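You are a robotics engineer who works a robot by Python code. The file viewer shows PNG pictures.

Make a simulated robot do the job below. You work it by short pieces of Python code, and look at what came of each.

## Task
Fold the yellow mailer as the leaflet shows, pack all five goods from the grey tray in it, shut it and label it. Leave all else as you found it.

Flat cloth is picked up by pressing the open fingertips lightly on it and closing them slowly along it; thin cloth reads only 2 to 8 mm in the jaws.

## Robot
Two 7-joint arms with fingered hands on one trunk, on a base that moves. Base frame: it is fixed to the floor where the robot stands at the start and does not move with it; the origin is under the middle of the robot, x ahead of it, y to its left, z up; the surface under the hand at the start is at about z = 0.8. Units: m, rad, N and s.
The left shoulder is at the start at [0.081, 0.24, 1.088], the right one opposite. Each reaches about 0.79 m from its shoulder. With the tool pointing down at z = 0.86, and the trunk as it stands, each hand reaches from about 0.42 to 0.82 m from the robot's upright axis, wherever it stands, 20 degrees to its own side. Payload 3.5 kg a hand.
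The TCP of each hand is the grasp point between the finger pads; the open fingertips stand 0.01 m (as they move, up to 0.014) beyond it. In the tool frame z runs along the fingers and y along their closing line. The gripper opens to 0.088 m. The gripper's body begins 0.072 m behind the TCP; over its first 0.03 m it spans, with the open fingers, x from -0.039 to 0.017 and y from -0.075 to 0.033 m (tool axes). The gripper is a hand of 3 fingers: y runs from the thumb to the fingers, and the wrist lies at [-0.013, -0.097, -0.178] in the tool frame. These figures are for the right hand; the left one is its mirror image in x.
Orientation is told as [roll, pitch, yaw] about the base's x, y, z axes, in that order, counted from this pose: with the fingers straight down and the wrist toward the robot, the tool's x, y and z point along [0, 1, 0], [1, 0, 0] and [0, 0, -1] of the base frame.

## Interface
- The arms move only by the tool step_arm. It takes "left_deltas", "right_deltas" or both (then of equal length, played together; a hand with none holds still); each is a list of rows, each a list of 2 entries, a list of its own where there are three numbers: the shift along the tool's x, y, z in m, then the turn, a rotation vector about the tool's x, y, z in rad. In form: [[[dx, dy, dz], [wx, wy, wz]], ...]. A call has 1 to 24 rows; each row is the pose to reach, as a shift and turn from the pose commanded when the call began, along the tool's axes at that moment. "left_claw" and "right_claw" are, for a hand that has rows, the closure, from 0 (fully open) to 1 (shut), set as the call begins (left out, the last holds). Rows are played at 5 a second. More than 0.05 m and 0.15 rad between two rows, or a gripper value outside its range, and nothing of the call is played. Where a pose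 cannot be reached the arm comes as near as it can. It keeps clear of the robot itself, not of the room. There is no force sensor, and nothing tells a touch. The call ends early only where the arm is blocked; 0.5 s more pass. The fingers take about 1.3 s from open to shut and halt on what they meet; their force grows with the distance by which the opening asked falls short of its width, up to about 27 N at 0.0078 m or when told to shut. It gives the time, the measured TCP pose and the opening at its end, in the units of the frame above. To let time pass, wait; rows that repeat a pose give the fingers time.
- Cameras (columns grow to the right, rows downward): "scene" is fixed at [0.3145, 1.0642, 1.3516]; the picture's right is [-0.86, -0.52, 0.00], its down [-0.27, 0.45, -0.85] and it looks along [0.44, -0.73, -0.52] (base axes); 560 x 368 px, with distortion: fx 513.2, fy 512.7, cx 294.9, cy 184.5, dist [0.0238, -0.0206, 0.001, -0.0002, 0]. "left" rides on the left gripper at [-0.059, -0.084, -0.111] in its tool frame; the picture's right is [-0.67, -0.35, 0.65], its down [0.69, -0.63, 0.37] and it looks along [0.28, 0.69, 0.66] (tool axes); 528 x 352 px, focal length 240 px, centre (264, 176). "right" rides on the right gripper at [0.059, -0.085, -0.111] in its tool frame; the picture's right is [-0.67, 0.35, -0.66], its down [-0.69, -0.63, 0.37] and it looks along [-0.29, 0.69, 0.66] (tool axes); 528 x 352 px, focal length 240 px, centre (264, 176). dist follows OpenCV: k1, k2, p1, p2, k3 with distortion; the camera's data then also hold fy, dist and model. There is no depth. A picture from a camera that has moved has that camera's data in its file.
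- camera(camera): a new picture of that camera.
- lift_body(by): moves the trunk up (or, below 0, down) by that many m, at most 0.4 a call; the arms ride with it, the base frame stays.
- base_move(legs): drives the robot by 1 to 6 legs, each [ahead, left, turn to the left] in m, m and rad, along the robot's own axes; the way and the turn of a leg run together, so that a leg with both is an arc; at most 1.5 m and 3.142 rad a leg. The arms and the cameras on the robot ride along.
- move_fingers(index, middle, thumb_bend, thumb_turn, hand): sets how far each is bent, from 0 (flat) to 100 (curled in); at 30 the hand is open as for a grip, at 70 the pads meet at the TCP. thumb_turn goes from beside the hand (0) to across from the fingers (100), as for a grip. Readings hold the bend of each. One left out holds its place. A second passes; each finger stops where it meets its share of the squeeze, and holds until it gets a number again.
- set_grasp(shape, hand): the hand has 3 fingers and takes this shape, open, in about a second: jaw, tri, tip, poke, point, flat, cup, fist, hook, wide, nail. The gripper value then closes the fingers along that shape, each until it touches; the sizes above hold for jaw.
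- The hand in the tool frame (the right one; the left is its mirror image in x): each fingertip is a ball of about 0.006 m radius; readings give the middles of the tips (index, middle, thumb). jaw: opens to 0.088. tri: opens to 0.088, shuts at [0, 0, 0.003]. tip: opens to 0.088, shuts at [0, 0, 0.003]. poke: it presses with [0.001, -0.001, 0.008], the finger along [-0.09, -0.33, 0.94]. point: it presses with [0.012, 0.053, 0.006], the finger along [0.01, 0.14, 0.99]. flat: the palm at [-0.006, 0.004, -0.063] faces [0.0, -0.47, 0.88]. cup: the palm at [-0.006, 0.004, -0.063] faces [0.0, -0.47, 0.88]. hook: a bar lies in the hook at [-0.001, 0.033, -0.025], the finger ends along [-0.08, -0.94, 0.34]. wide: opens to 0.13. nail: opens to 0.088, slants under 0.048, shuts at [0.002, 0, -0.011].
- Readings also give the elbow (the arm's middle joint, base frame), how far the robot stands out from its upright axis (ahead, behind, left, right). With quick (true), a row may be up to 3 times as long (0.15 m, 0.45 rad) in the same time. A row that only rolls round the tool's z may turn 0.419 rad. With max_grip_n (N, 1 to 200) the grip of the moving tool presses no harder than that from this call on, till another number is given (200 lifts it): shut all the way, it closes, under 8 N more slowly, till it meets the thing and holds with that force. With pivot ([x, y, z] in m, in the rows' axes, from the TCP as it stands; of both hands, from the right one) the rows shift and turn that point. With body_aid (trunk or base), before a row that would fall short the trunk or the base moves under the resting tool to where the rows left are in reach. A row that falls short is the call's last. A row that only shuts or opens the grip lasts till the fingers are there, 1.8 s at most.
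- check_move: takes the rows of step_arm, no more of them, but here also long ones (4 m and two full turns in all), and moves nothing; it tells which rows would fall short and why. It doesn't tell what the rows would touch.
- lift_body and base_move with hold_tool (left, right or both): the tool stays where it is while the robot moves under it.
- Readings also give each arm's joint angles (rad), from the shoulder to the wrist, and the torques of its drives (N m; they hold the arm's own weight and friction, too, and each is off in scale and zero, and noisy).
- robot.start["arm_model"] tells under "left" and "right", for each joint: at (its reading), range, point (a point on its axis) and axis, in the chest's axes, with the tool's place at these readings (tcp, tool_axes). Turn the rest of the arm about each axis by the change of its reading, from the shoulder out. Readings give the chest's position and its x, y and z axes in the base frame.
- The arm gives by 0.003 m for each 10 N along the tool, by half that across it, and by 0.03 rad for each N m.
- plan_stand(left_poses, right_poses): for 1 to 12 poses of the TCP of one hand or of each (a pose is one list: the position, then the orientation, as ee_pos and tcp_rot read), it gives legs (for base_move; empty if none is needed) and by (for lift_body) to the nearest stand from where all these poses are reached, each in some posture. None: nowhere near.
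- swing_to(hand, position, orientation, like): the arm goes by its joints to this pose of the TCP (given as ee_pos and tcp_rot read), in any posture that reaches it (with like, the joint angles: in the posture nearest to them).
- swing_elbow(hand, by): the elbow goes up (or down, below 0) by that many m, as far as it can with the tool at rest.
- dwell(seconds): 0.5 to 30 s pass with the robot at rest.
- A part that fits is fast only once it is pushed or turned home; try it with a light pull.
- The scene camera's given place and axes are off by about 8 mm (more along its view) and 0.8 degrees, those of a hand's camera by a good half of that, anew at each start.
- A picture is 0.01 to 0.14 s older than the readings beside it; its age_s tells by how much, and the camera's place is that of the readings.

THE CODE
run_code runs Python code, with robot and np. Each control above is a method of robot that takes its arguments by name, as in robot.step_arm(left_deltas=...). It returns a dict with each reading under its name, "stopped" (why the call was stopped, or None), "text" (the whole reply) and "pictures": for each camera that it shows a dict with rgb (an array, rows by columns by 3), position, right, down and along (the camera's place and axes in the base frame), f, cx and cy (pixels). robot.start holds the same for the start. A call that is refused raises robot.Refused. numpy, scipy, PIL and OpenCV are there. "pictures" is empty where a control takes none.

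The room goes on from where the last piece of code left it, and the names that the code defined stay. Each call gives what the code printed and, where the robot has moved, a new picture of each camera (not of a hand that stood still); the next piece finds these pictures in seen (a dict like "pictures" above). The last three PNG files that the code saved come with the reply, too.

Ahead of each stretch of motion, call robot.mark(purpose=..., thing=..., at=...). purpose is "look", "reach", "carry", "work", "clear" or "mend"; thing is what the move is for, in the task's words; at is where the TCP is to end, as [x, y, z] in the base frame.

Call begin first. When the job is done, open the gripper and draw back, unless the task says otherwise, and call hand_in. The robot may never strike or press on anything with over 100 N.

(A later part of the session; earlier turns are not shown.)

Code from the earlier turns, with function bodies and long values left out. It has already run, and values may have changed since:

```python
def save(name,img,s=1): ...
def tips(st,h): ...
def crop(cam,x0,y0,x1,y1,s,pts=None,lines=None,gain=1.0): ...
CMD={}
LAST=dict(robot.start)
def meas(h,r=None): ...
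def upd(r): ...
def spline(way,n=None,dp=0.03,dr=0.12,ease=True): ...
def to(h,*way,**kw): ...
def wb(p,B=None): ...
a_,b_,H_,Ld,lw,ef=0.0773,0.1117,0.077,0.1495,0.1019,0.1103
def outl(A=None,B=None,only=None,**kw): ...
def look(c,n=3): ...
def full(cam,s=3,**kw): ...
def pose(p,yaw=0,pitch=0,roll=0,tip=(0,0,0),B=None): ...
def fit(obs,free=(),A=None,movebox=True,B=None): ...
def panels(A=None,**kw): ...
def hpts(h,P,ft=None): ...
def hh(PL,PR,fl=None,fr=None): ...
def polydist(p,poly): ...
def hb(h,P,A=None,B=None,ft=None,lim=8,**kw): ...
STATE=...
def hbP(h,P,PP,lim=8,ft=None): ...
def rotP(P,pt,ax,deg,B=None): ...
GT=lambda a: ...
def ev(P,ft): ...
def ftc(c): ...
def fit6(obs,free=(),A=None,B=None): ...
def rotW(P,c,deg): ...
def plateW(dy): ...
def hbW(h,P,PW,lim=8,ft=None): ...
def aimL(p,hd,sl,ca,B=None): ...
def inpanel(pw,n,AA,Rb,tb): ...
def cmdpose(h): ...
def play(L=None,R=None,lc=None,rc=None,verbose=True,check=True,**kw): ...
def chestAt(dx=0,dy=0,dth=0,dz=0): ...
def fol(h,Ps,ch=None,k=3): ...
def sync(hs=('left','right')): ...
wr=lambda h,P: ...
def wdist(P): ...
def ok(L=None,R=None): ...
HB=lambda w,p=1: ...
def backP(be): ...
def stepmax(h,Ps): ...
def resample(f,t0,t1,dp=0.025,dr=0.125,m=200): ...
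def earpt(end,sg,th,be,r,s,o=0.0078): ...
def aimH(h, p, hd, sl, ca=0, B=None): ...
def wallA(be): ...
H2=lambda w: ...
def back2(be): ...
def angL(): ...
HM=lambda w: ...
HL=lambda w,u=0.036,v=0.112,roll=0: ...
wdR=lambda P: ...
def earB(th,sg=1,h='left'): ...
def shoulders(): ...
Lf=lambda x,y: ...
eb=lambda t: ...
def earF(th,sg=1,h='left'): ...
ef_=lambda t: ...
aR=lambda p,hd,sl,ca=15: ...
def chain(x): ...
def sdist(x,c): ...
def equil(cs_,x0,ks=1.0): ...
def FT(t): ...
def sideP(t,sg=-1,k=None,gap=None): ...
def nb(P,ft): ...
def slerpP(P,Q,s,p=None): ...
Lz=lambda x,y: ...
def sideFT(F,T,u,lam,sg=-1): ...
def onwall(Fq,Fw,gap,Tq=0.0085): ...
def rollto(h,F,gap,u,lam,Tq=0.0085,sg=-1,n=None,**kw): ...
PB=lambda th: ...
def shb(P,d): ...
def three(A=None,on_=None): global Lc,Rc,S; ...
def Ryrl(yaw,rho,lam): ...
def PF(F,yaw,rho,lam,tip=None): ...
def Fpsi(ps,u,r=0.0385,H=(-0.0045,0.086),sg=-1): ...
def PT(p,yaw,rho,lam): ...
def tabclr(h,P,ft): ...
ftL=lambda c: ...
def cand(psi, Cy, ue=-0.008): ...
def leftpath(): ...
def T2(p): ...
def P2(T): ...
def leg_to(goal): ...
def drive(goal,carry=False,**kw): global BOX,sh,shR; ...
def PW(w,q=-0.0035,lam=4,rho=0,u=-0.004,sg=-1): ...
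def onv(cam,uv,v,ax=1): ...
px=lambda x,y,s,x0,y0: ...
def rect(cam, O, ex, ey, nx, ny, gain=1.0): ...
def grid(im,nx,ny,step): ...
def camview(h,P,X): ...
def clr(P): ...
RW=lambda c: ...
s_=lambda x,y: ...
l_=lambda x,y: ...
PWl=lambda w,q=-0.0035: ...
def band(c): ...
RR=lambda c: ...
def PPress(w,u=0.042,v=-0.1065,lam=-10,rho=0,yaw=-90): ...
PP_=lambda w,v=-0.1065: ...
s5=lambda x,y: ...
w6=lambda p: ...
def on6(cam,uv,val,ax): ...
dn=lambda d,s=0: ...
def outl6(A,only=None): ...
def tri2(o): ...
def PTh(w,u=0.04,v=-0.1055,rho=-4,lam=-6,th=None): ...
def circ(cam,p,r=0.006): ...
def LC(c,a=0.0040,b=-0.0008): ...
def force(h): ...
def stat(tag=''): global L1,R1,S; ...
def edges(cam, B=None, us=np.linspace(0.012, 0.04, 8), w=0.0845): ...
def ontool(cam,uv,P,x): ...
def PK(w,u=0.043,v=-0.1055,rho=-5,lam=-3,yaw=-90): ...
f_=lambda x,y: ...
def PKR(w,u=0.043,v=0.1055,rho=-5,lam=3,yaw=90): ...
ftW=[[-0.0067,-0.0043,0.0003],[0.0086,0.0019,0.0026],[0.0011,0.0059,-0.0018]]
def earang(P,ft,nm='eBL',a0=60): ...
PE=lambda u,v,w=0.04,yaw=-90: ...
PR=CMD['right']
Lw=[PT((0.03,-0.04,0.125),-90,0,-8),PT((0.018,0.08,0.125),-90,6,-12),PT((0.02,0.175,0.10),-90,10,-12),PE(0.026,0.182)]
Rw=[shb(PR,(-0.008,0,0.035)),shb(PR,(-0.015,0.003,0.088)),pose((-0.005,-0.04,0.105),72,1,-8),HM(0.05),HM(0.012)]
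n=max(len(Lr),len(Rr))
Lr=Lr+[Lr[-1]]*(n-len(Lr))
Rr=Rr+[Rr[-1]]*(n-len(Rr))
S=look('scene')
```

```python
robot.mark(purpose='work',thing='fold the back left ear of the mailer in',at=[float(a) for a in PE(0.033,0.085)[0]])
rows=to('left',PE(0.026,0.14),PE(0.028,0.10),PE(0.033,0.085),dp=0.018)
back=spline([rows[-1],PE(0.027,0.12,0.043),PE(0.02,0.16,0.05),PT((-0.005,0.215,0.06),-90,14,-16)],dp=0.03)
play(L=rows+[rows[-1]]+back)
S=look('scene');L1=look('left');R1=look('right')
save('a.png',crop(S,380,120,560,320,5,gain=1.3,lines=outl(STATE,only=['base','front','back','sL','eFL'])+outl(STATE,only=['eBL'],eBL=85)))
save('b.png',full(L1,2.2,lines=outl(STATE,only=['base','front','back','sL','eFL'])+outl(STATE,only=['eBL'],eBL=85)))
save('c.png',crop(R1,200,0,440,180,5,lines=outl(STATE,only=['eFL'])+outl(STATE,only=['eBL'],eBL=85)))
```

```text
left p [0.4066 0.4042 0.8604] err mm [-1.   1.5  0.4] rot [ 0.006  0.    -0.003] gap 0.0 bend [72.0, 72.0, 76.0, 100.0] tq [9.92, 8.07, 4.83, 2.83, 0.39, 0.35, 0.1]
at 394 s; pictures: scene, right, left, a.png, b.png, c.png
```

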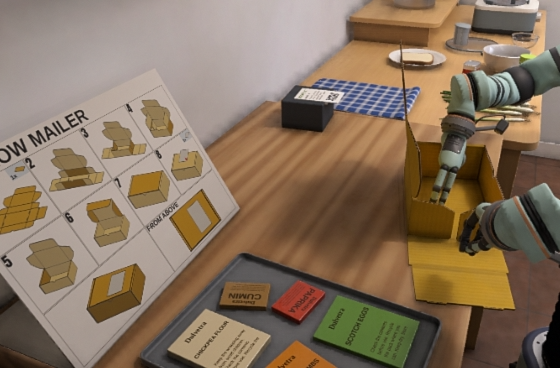

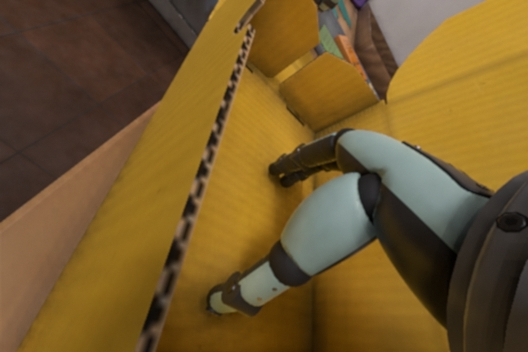

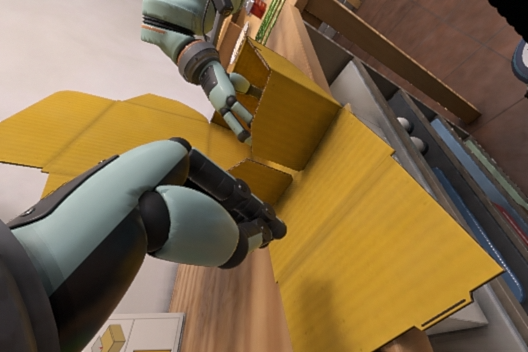

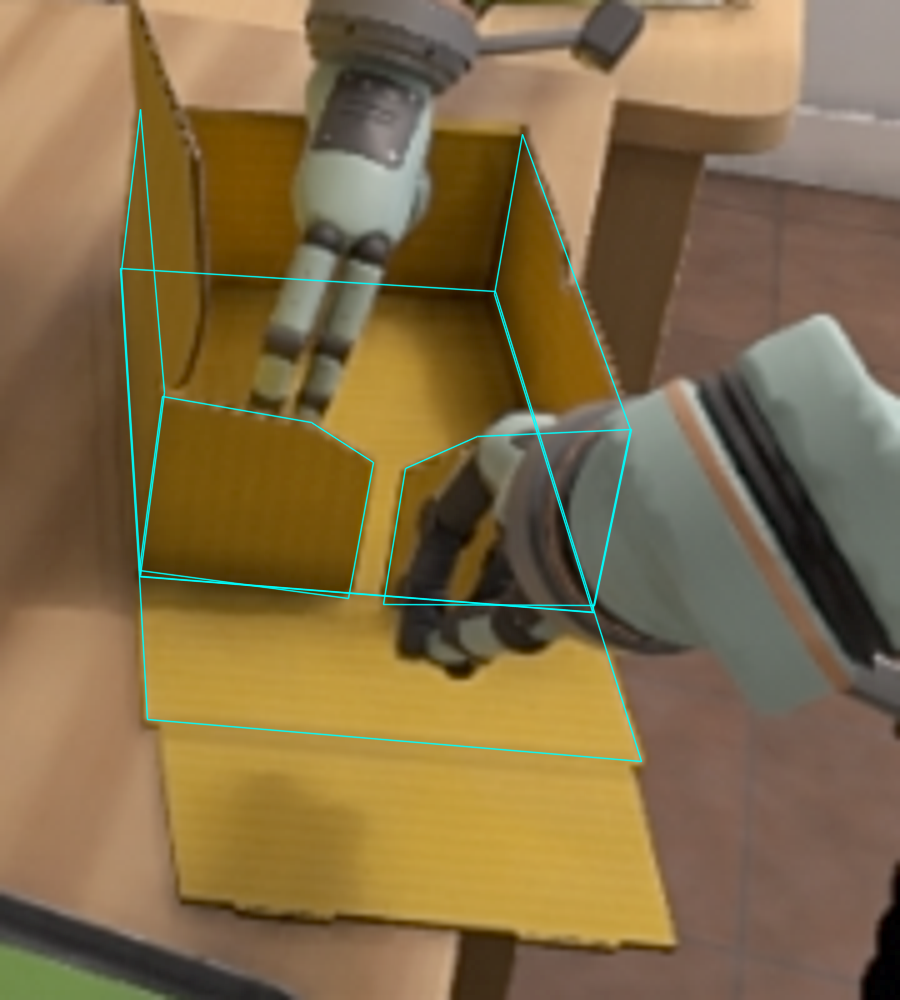

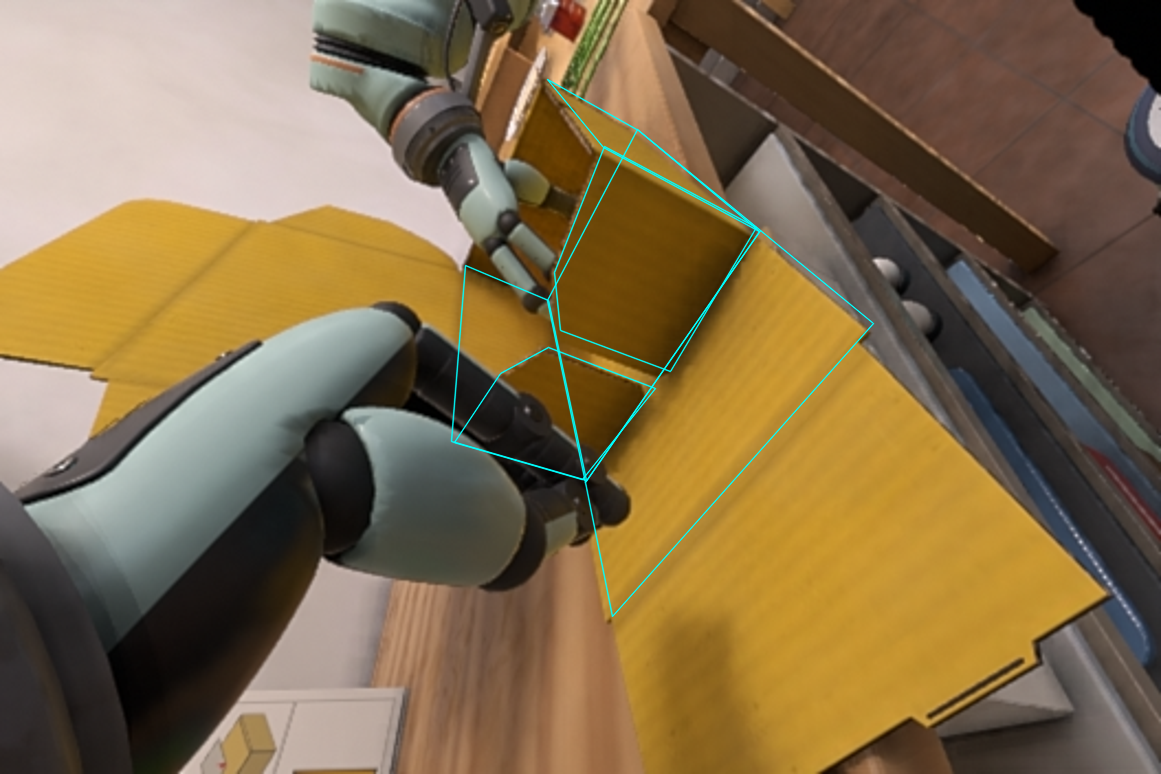

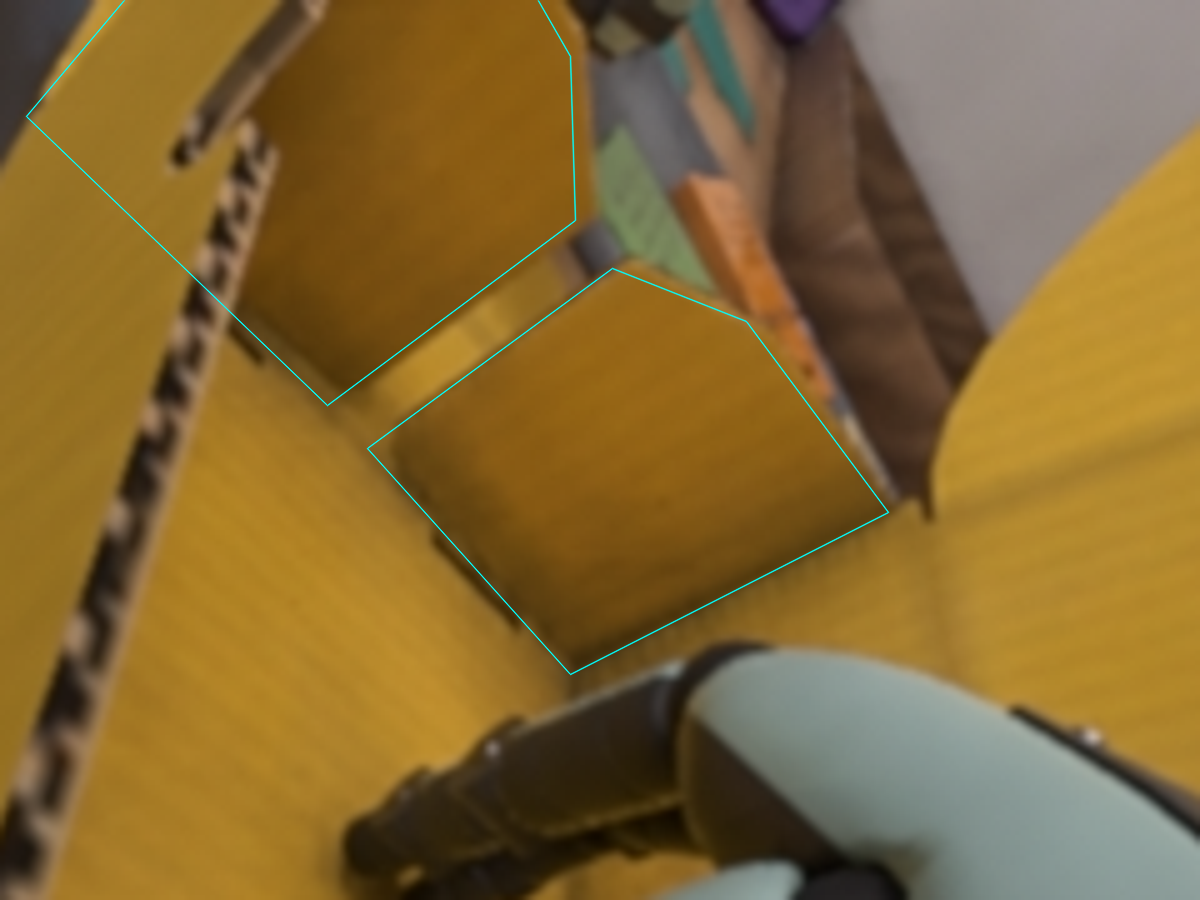

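```python
STATE.update(eBL=85)
S=look('scene',5)
save('a.png',crop(S,385,30,445,215,6,gain=1.5,lines=outl(STATE,only=['dL','lid','back'])))
save('b.png',crop(L1,0,70,240,220,5,lines=outl(STATE,only=['dL','lid','back','tuck'])))
save('c.png',crop(R1,350,0,528,220,4.5,lines=outl(STATE,only=['dL','lid','back','tuck'])))
```

```text
at 397 s; pictures: a.png, b.png, c.png
```

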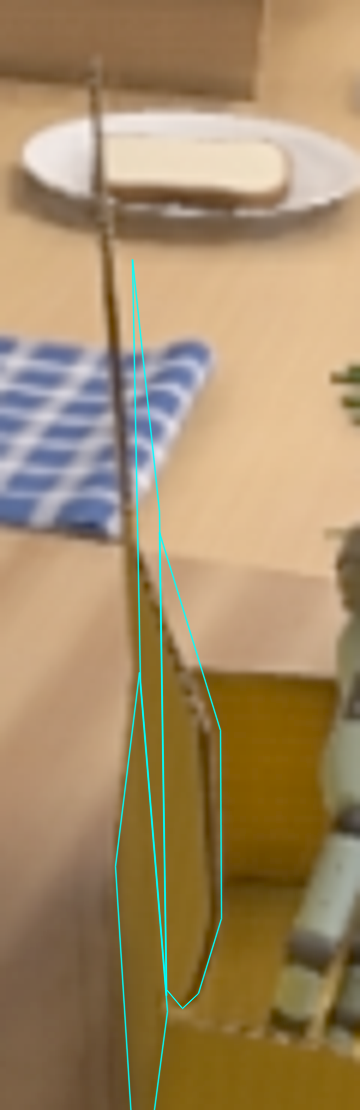

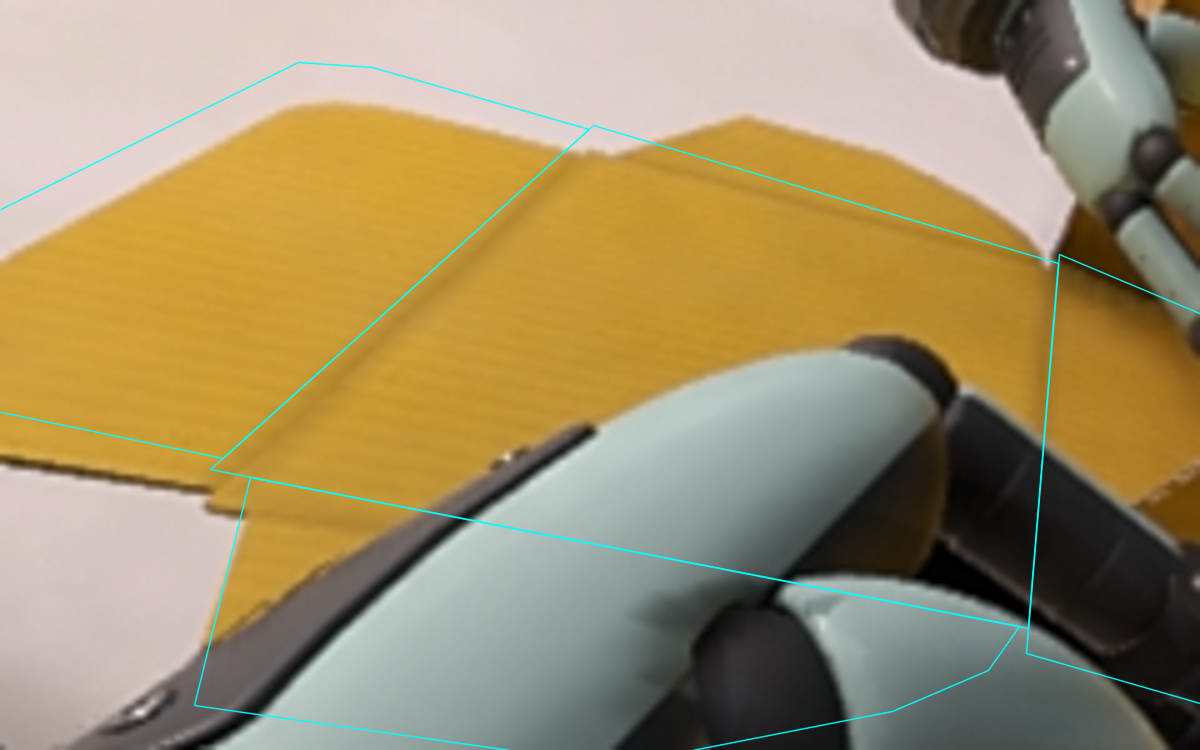

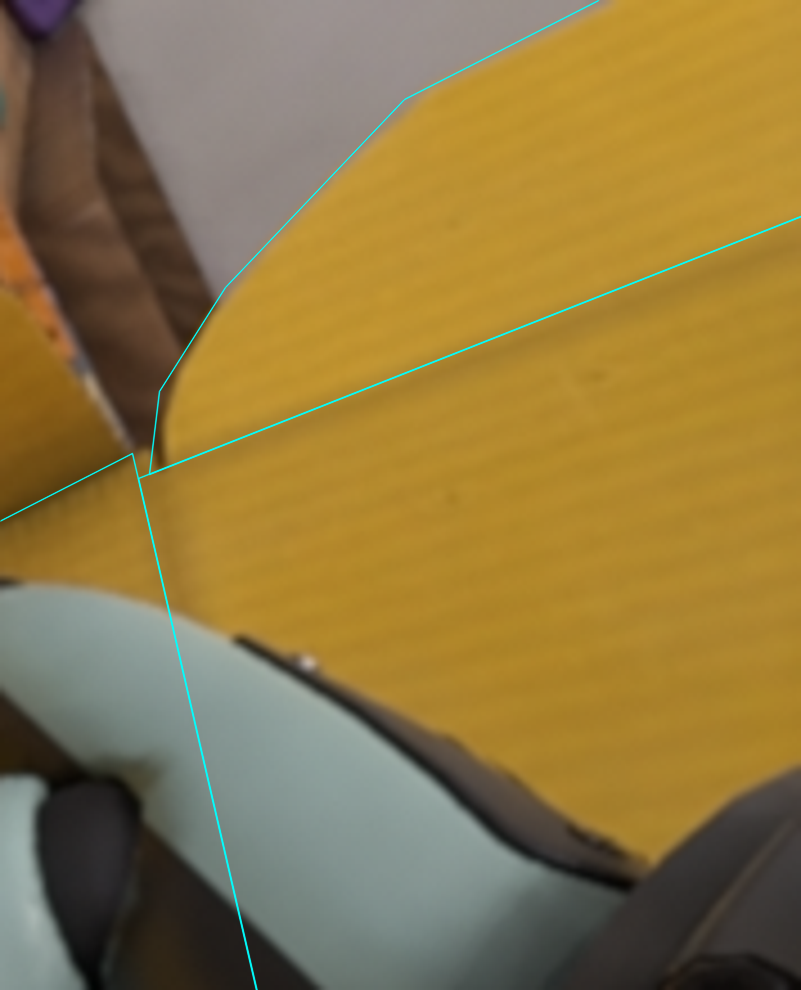

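```python
obs=[(S,('dL',4),px(203,725,6,385,30)),(S,('dL',3),px(212,910,6,385,30)),(S,('dL',5),px(130,545,6,385,30)),(S,('back',3),px(165,1005,6,385,30)),
 (L1,('lid',3),px(207,507,5,0,70)),(L1,('lid',2),px(590,153,5,0,70)),(R1,('dL',3),px(425,98,4.5,350,0))]
_,A=fit(obs,free=('lid','dL','back'),A=STATE,movebox=False)
STATE.update(lid=A['lid'],dL=A['dL'],back=A['back'])
fl=panels(STATE)['dL'];pts=np.vstack([fl[i]+(fl[i+1]-fl[i])*s for i in range(5) for s in np.linspace(0,1,8)])
for p in pts[::3]:
    r=np.hypot(p[1]-b_,p[2]);hw=0.0773 if r<0.0805 else 0.074-(r-0.08)*0.04
    print(np.round(p,4),'r',round(r,3),'gap mm',round((p[0]-hw)*1e3,1) if r<0.165 else '-')
```

```text
box [0.4932 0.2055] 22.1 {'lid': np.float64(-8.4), 'dL': np.float64(13.5), 'back': np.float64(89.1)} res [ 0.5  0.2  0.9  0.6 -0.7 -1.9 -0.6  1.   1.6  0.3  0.4 -0.2 -2.9  1. ]
[0.0782 0.1018 0.0807] r 0.081 gap mm 4.3
[0.0766 0.1101 0.0835] r 0.084 gap mm 2.8
[0.0751 0.1185 0.0864] r 0.087 gap mm 1.3
[0.0743 0.1241 0.0898] r 0.091 gap mm 0.7
[0.0734 0.1324 0.0974] r 0.1 gap mm 0.2
[0.0726 0.1407 0.1049] r 0.109 gap mm -0.2
[0.0726 0.1482 0.1162] r 0.122 gap mm 0.3
[0.0727 0.1595 0.1331] r 0.141 gap mm 1.1
[0.0727 0.167  0.1444] r 0.155 gap mm 1.6
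[0.0764 0.167  0.1672] r 0.176 gap mm -
[0.0801 0.167  0.1901] r 0.198 gap mm -
[0.0841 0.1577 0.2009] r 0.206 gap mm -
[0.0925 0.1297 0.2106] r 0.211 gap mm -
[0.1009 0.1018 0.2203] r 0.221 gap mm -
at 397 s; pictures: none, as the robot has not moved
```

```python
PD=lambda u,w,v=0.150,lam=-50:PT((u,v,w),-90,20,lam)
way=[PD(0.02,0.135,0.175,-38),PD(0.06,0.155),PD(0.112,0.150)]
for P in way: print(round(wdist(P),3),hb('left',P,STATE,ft=ftW,lim=10),hh(P,CMD['right'],ftW))
print(hb('left',way[-1],STATE,ft=ftW,lim=15,lid=-29,dL=-6))
GAP=0.058
out=shb(sideP(2,1),(-0.06,0.085,0.03));pre=shb(sideP(0,1),(-0.085,0.02,0.0))
rows=to('left',*way,dp=0.025);back=spline([rows[-1],PD(0.05,0.15,0.165,-52),out],dp=0.035)
print(len(rows),len(back),ok(L=rows+back))
robot.mark(purpose='work',thing='push the left dust flap of the mailer clear of the side wall',at=[float(a) for a in way[-1][0]])
play(L=rows+[rows[-1]]+back)
S=look('scene');L1=look('left')
save('a.png',crop(S,370,30,560,320,4,gain=1.4,lines=outl(STATE,only=['dL','lid','back','base','sL'])))
```

```text
0.417 {} (163, 'mid2', 'mid1')
0.416 {'dL:mid3': 4} (158, 'ix3', 'mid1')
0.466 {'dL:ix1': -8, 'dL:ix2': -7, 'dL:mid1': -9, 'dL:mid2': 4, 'dL:palm': 5, 'dL:th1': -3, 'dL:th2': 1} (166, 'palm', 'palm')
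{'dL:ix2': 14, 'dL:ix3': 4, 'dL:mid2': 5, 'dL:mid3': 0, 'dL:th2': 14, 'dL:th3': 6}
9 14 OK
  left p [0.2813 0.4363 0.8778] err mm [-1.2  1.2  0.8] rot [ 0.002 -0.001 -0.002] gap 0.0 bend [72.0, 72.0, 76.0, 100.0] tq [2.74, 5.21, 1.9, 4.26, 0.5, 0.06, 0.1]
at 405 s; pictures: scene, left, a.png
```

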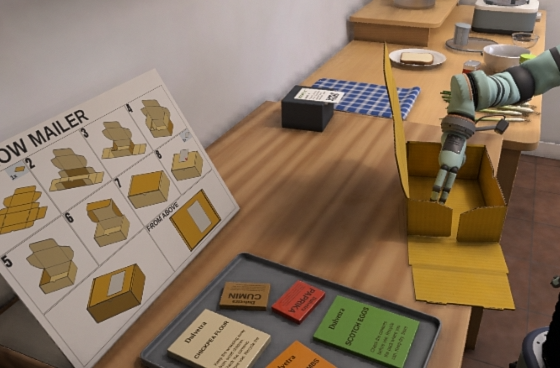

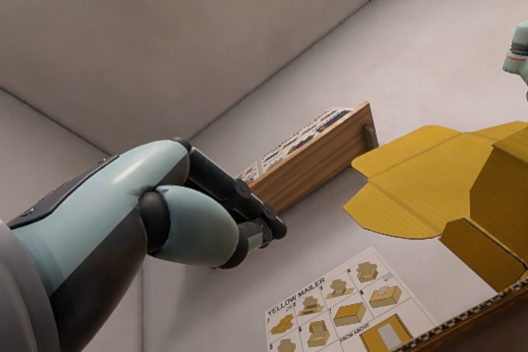

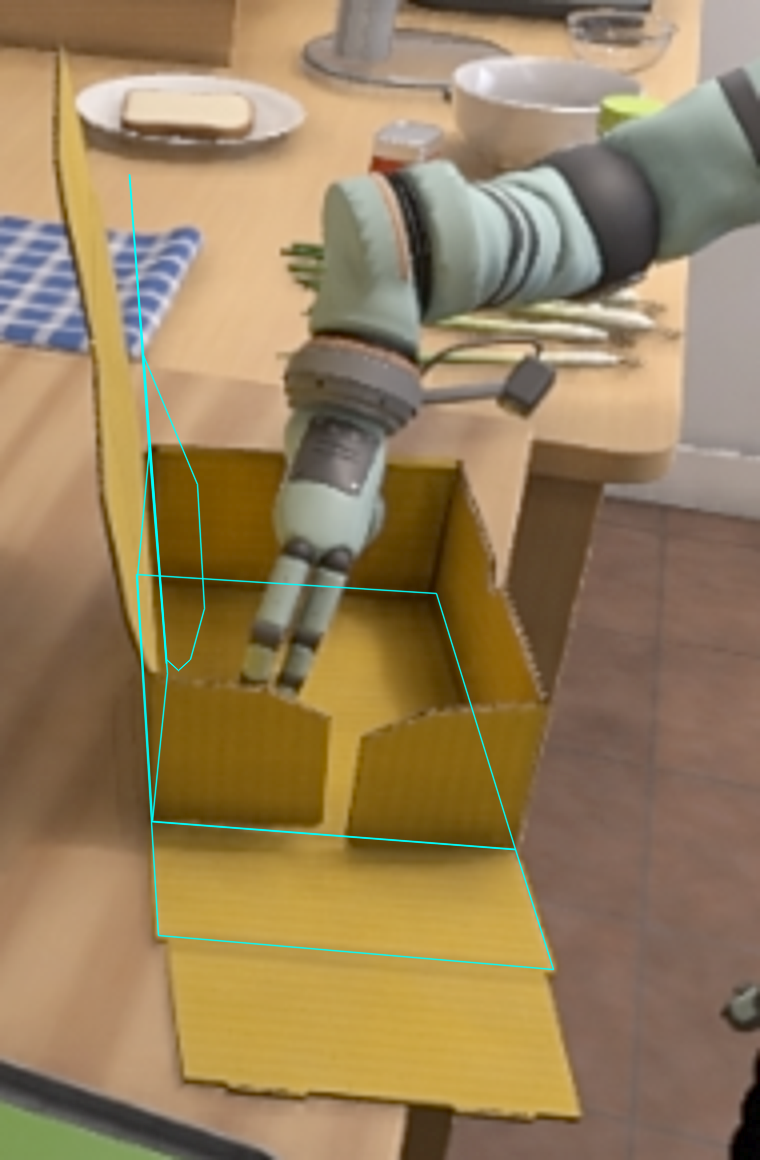

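```python
S=look('scene',5)
save('a.png',crop(S,395,185,515,255,10,gain=1.5))
R1=look('right');save('c.png',crop(R1,200,0,440,180,5))
```

```text
at 409 s; pictures: a.png, c.png
```

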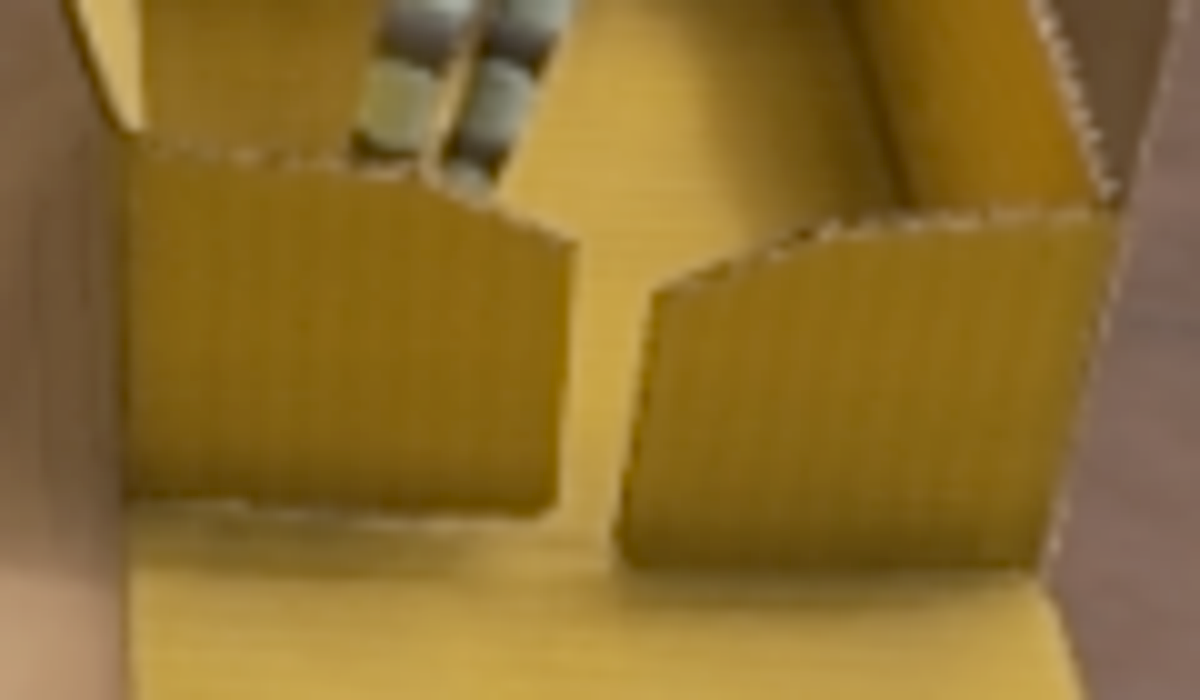

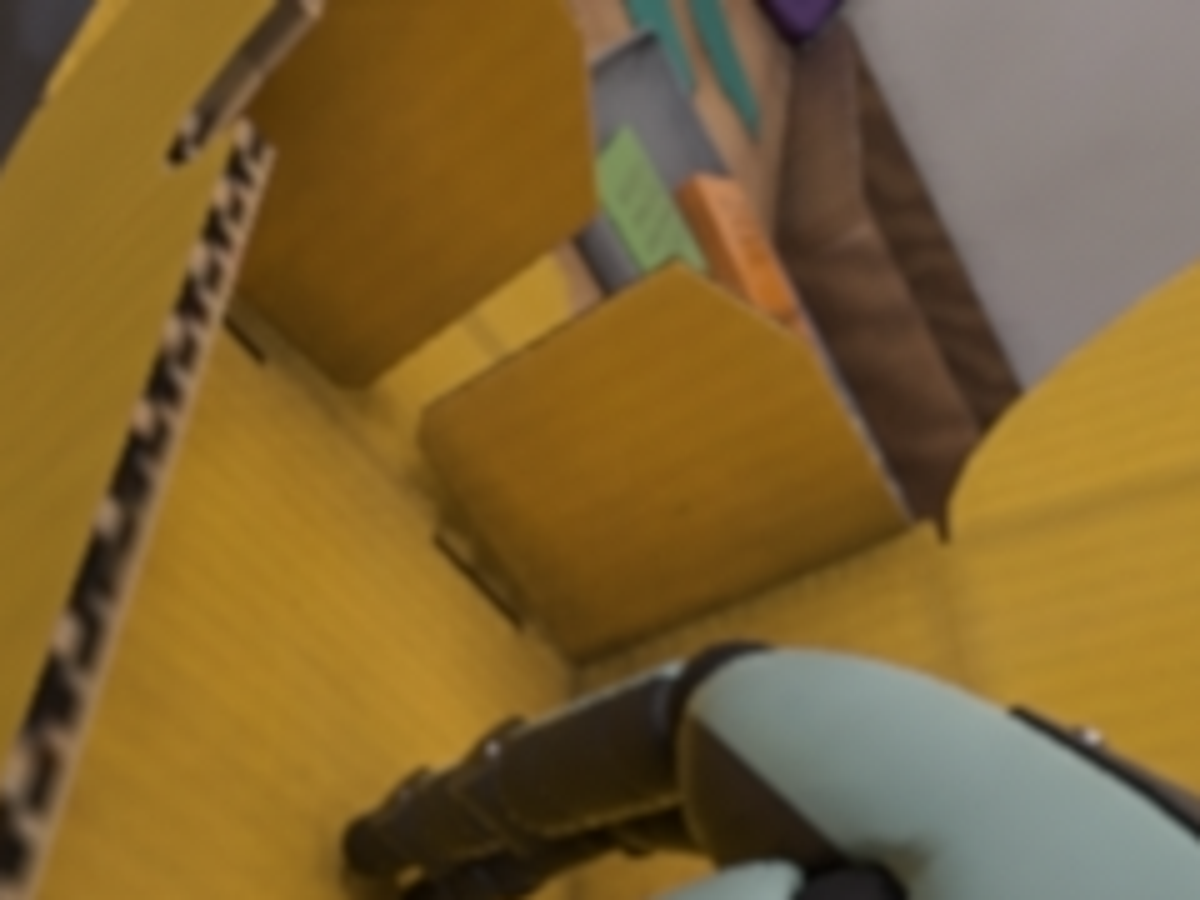

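```python
f_=lambda x,y:px(x,y,10,395,185)
obs=[(S,('eBL',2),f_(577,240)),(S,('eBL',1),f_(557,515)),(S,('eBL',3),f_(425,180)),(S,('back',3),f_(130,138)),(S,('eFL',2),f_(655,290)),(S,('eFL',1),f_(618,565)),(S,('front',3),f_(1120,205)),
 (S,('dL',4),px(101,490,4,370,30)),(S,('tuck',4),px(57,150,4,370,30)),(S,('tuck',3),px(62,48,4,370,30))]
_,A=fit(obs,free=('back','eBL','front','eFL','lid','dL'),A=STATE,movebox=False)
print(np.round(panels(A)['eBL'],4)); print(np.round(panels(A)['eBR'],4))
```

```text
box [0.4932 0.2055] 22.1 {'back': np.float64(84.4), 'eBL': np.float64(83.6), 'front': np.float64(91.0), 'eFL': np.float64(83.4), 'lid': np.float64(-8.8), 'dL': np.float64(-2.0)} res [-1.3  0.3 -0.6  0.3  0.5 -0.8  0.1 -0.3  0.7  0.   0.  -0.3 -0.8  0.4  0.2  1.2  0.7  3.2 -0.3 -1.1]
[[0.0774 0.1097 0.0036]
 [0.0065 0.1177 0.0106]
 [0.0121 0.1177 0.0673]
 [0.0351 0.1152 0.0781]
 [0.0846 0.1097 0.0762]]
[[ 0.0775 -0.1097  0.0036]
 [ 0.0061 -0.1097  0.0106]
 [ 0.0117 -0.1097  0.0673]
 [ 0.0349 -0.1097  0.0781]
 [ 0.0846 -0.1097  0.0762]]
at 409 s; pictures: none, as the robot has not moved
```

```python
STATE.update({k:A[k] for k in ('back','eBL','front','eFL','lid','dL')})
r=upd(robot.set_grasp(shape='jaw',hand='left'))
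CL=(0.0995-GAP)/0.086
P0=sideP(0,1)
rows=to('left',shb(P0,(-0.095,0.045,0.04)),shb(P0,(-0.07,0.015,0.0)),P0,dp=0.03)
for P in rows: print(np.round(wb(P[0]),3),tabclr('left',P,ftL(0.3)),hb('left',P,STATE,ft=ftL(0.3),lim=15))
up=[sideP(t,1) for t in resample(lambda t:sideP(t,1),0,4.0,dp=0.018)]
print(len(up),ok(L=rows+up))
```

```text
[-0.123  0.293  0.054] 102 {'table:brk': -49, 'table:cam': -64, 'table:palm': 11, 'table:ring': -27, 'table:th1': 9, 'table:th2': 8, 'table:th3': 9, 'table:wrist': -83}
[-0.134  0.29   0.03 ] 110 {'table:brk': -73, 'table:cam': -88, 'table:palm': -13, 'table:ring': -51, 'table:th1': -15, 'table:th2': -16, 'table:th3': -15, 'table:wrist': -107}
[-0.14   0.285  0.006] 115 {'table:brk': -97, 'table:cam': -112, 'table:palm': -37, 'table:ring': -75, 'table:th1': -39, 'table:th2': -41, 'table:th3': -39, 'table:wrist': -131}
[-0.144  0.278 -0.017] 116 {'table:brk': -120, 'table:cam': -135, 'table:ix1': 2, 'table:ix2': 13, 'table:ix3': 12, 'table:mid1': 4, 'table:mid3': 13, 'table:palm': -60, 'table:ring': -98, 'table:th1': -62, 'table:th2': -64, 'table:th3': -63, 'table:wrist': -154}
[-0.138  0.264 -0.043] 105 {'table:brk': -146, 'table:cam': -161, 'table:ix1': -24, 'table:ix2': -12, 'table:ix3': -13, 'table:mid1': -22, 'table:mid2': -5, 'table:mid3': -12, 'table:palm': -86, 'table:ring': -124, 'table:th1': -88, 'table:th2': -89, 'table:th3': -88, 'table:wrist': -180}
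[-0.12   0.248 -0.059] 84 {'table:brk': -162, 'table:cam': -177, 'table:ix1': -40, 'table:ix2': -28, 'table:ix3': -29, 'table:mid1': -38, 'table:mid2': -21, 'table:mid3': -28, 'table:palm': -102, 'table:ring': -140, 'table:th1': -104, 'table:th2': -105, 'table:th3': -104, 'table:wrist': -196}
[-0.099  0.241 -0.059] 62 {'table:brk': -162, 'table:cam': -177, 'table:ix1': -40, 'table:ix2': -28, 'table:ix3': -29, 'table:mid1': -38, 'table:mid2': -21, 'table:mid3': -28, 'table:palm': -102, 'table:ring': -140, 'table:th1': -104, 'table:th2': -105, 'table:th3': -104, 'table:wrist': -196}
[-0.075  0.235 -0.059] 37 {'iL:mid2': 8, 'iL:mid3': 9, 'table:brk': -162, 'table:cam': -177, 'table:ix1': -40, 'table:ix2': -28, 'table:ix3': -29, 'table:mid1': -38, 'table:mid2': -21, 'table:mid3': -28, 'table:palm': -102, 'table:ring': -140, 'table:th1': -104, 'table:th2': -105, 'table:th3': -104, 'table:wrist': -196}
[-0.049  0.233 -0.059] 11 {'iL:ix2': 15, 'iL:mid1': 2, 'iL:mid2': 3, 'iL:mid3': 9, 'table:brk': -162, 'table:cam': -177, 'table:ix1': -40, 'table:ix2': -28, 'table:ix3': -29, 'table:mid1': -38, 'table:mid2': -21, 'table:mid3': -28, 'table:palm': -102, 'table:ring': -140, 'table:th1': -104, 'table:th2': -105, 'table:th3': -104, 'table:wrist': -196}
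11 OK
at 412 s; pictures: scene, left
```

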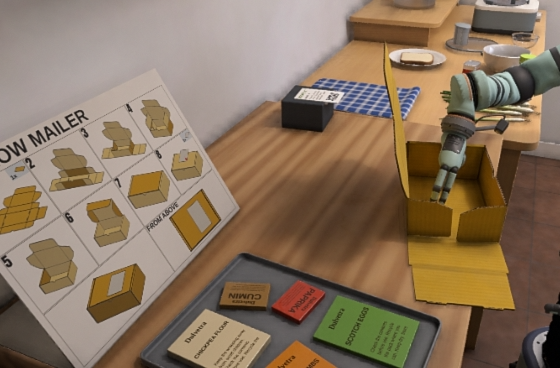

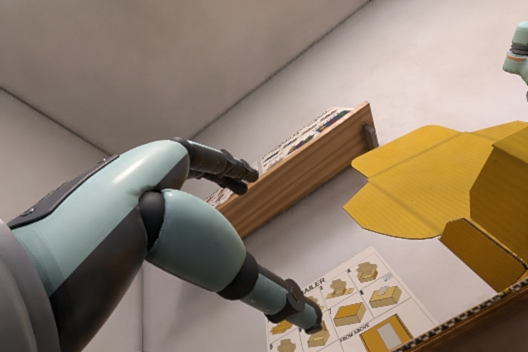

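```python
robot.mark(purpose='reach',thing='left side panel of the mailer',at=[float(a) for a in P0[0]])
rows=rows[:-2]+[shb(rows[-2],(0,0,-0.003)),shb(rows[-1],(-0.002,0,-0.003))]
play(L=rows,lc=CL,verbose=False)
robot.mark(purpose='work',thing='raise the left side wall of the mailer',at=[float(a) for a in up[-1][0]])
play(L=[shb(P,(-0.002,0,0)) for P in up])
S=look('scene');L1=look('left');R1=look('right');print(force('right'))
save('a.png',crop(S,380,100,560,300,5,gain=1.4));save('b.png',full(L1,2.2));save('c.png',crop(R1,200,0,440,180,5))
```

```text
left p [0.4051 0.3179 0.8856] err mm [ 0.5  1.5 -0.1] rot [-0.     0.002  0.   ] gap 0.0457 bend [49.0, 49.0, 49.0, 100.0] tq [5.52, 2.94, 0.96, 4.84, 0.47, 0.0, 0.18]
[24.5  0.9 18.5]
at 419 s; pictures: scene, left, a.png, b.png, c.png
```

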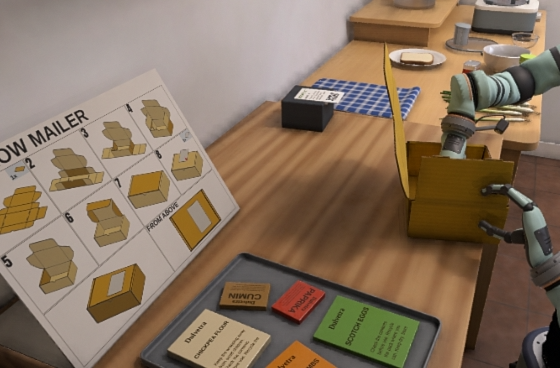

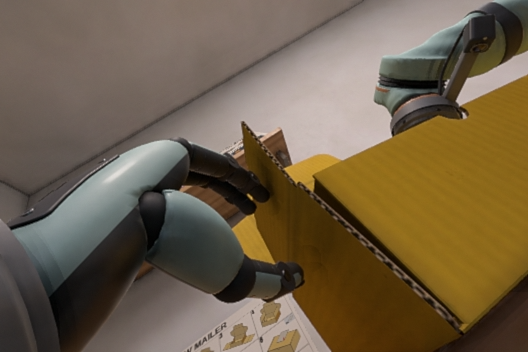

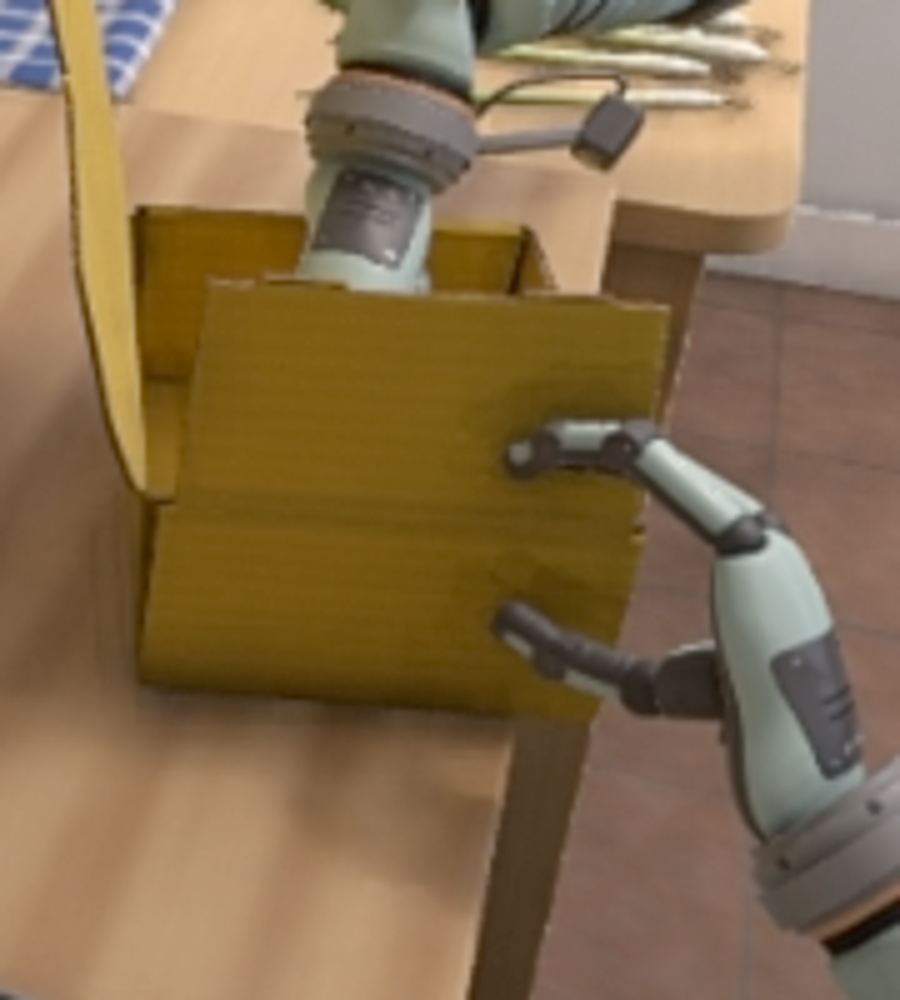

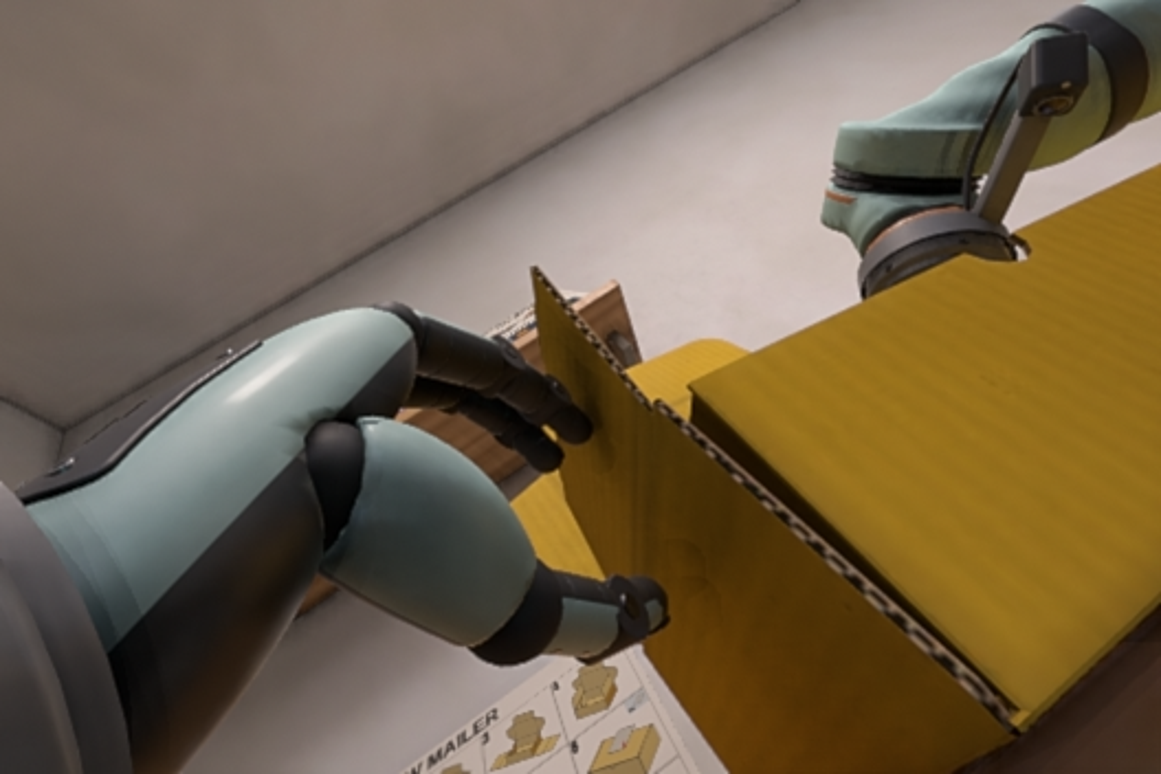

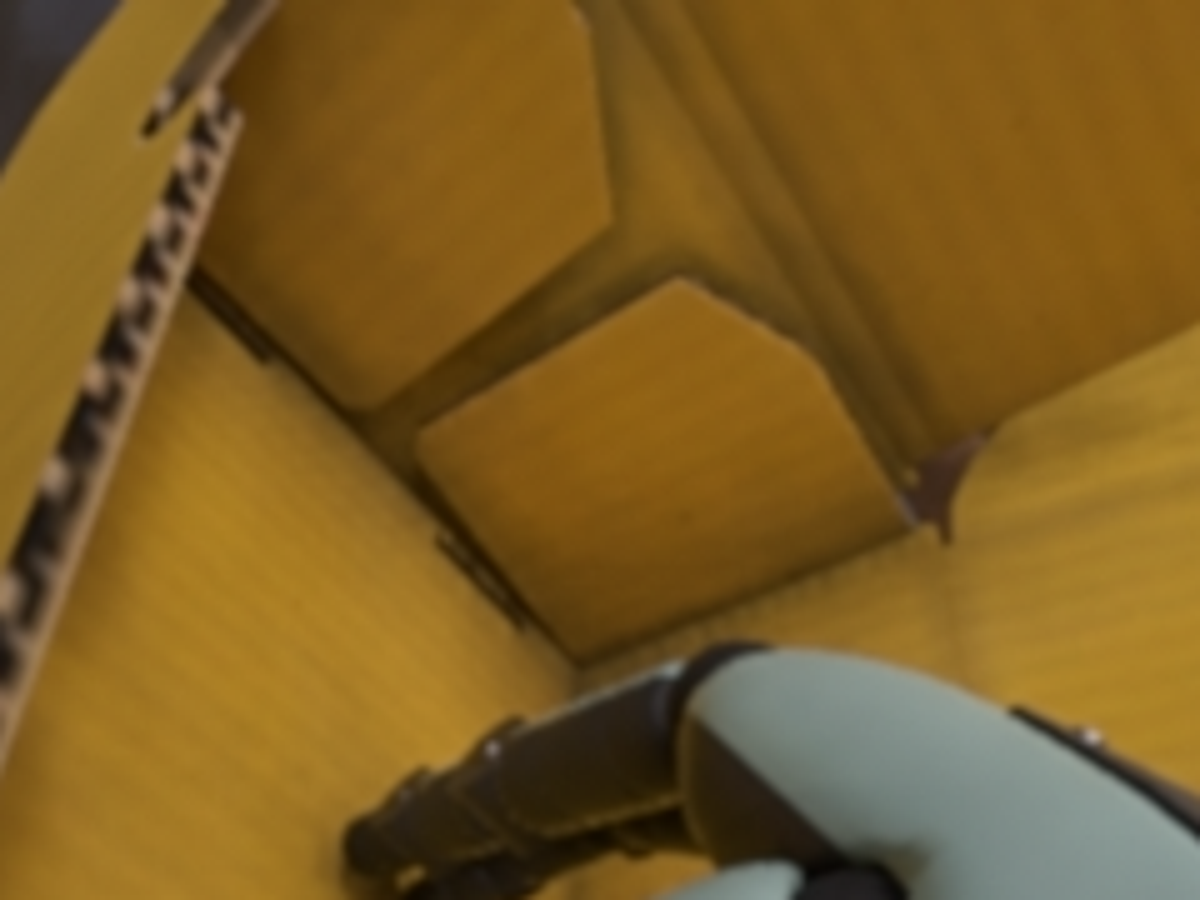

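```python
ts=resample(lambda t:sideP(t,1),4.0,7.3,dp=0.012,dr=0.12)
rows=[shb(sideP(t,1),(-0.002*max(0,(6-t)/2),-0.0008,0)) for t in ts]
robot.mark(purpose='work',thing='roll the left inner wall of the mailer over the ears',at=[float(a) for a in rows[-1][0]])
play(L=rows)
S=look('scene');L1=look('left');R1=look('right');print(force('right'),np.round(wb(tips(LAST,'left')),4))
save('a.png',crop(S,380,100,560,300,5,gain=1.4,lines=outl(STATE,only=['base','front','back'])));save('b.png',full(L1,2.2));save('c.png',crop(R1,200,0,440,180,5))
```

```text
left p [0.4489 0.2903 0.8721] err mm [0.1 0.7 0.1] rot [ 0.006 -0.001  0.003] gap 0.0456 bend [49.0, 49.0, 49.0, 100.0] tq [9.28, 6.5, 5.09, 1.88, -0.01, 0.18, 0.06]
[23.   0.8 18.5] [[-0.012   0.0674  0.0771]
 [ 0.0005  0.0681  0.0836]
 [-0.0074  0.1217  0.0588]]
at 424 s; pictures: scene, left, a.png, b.png, c.png
```

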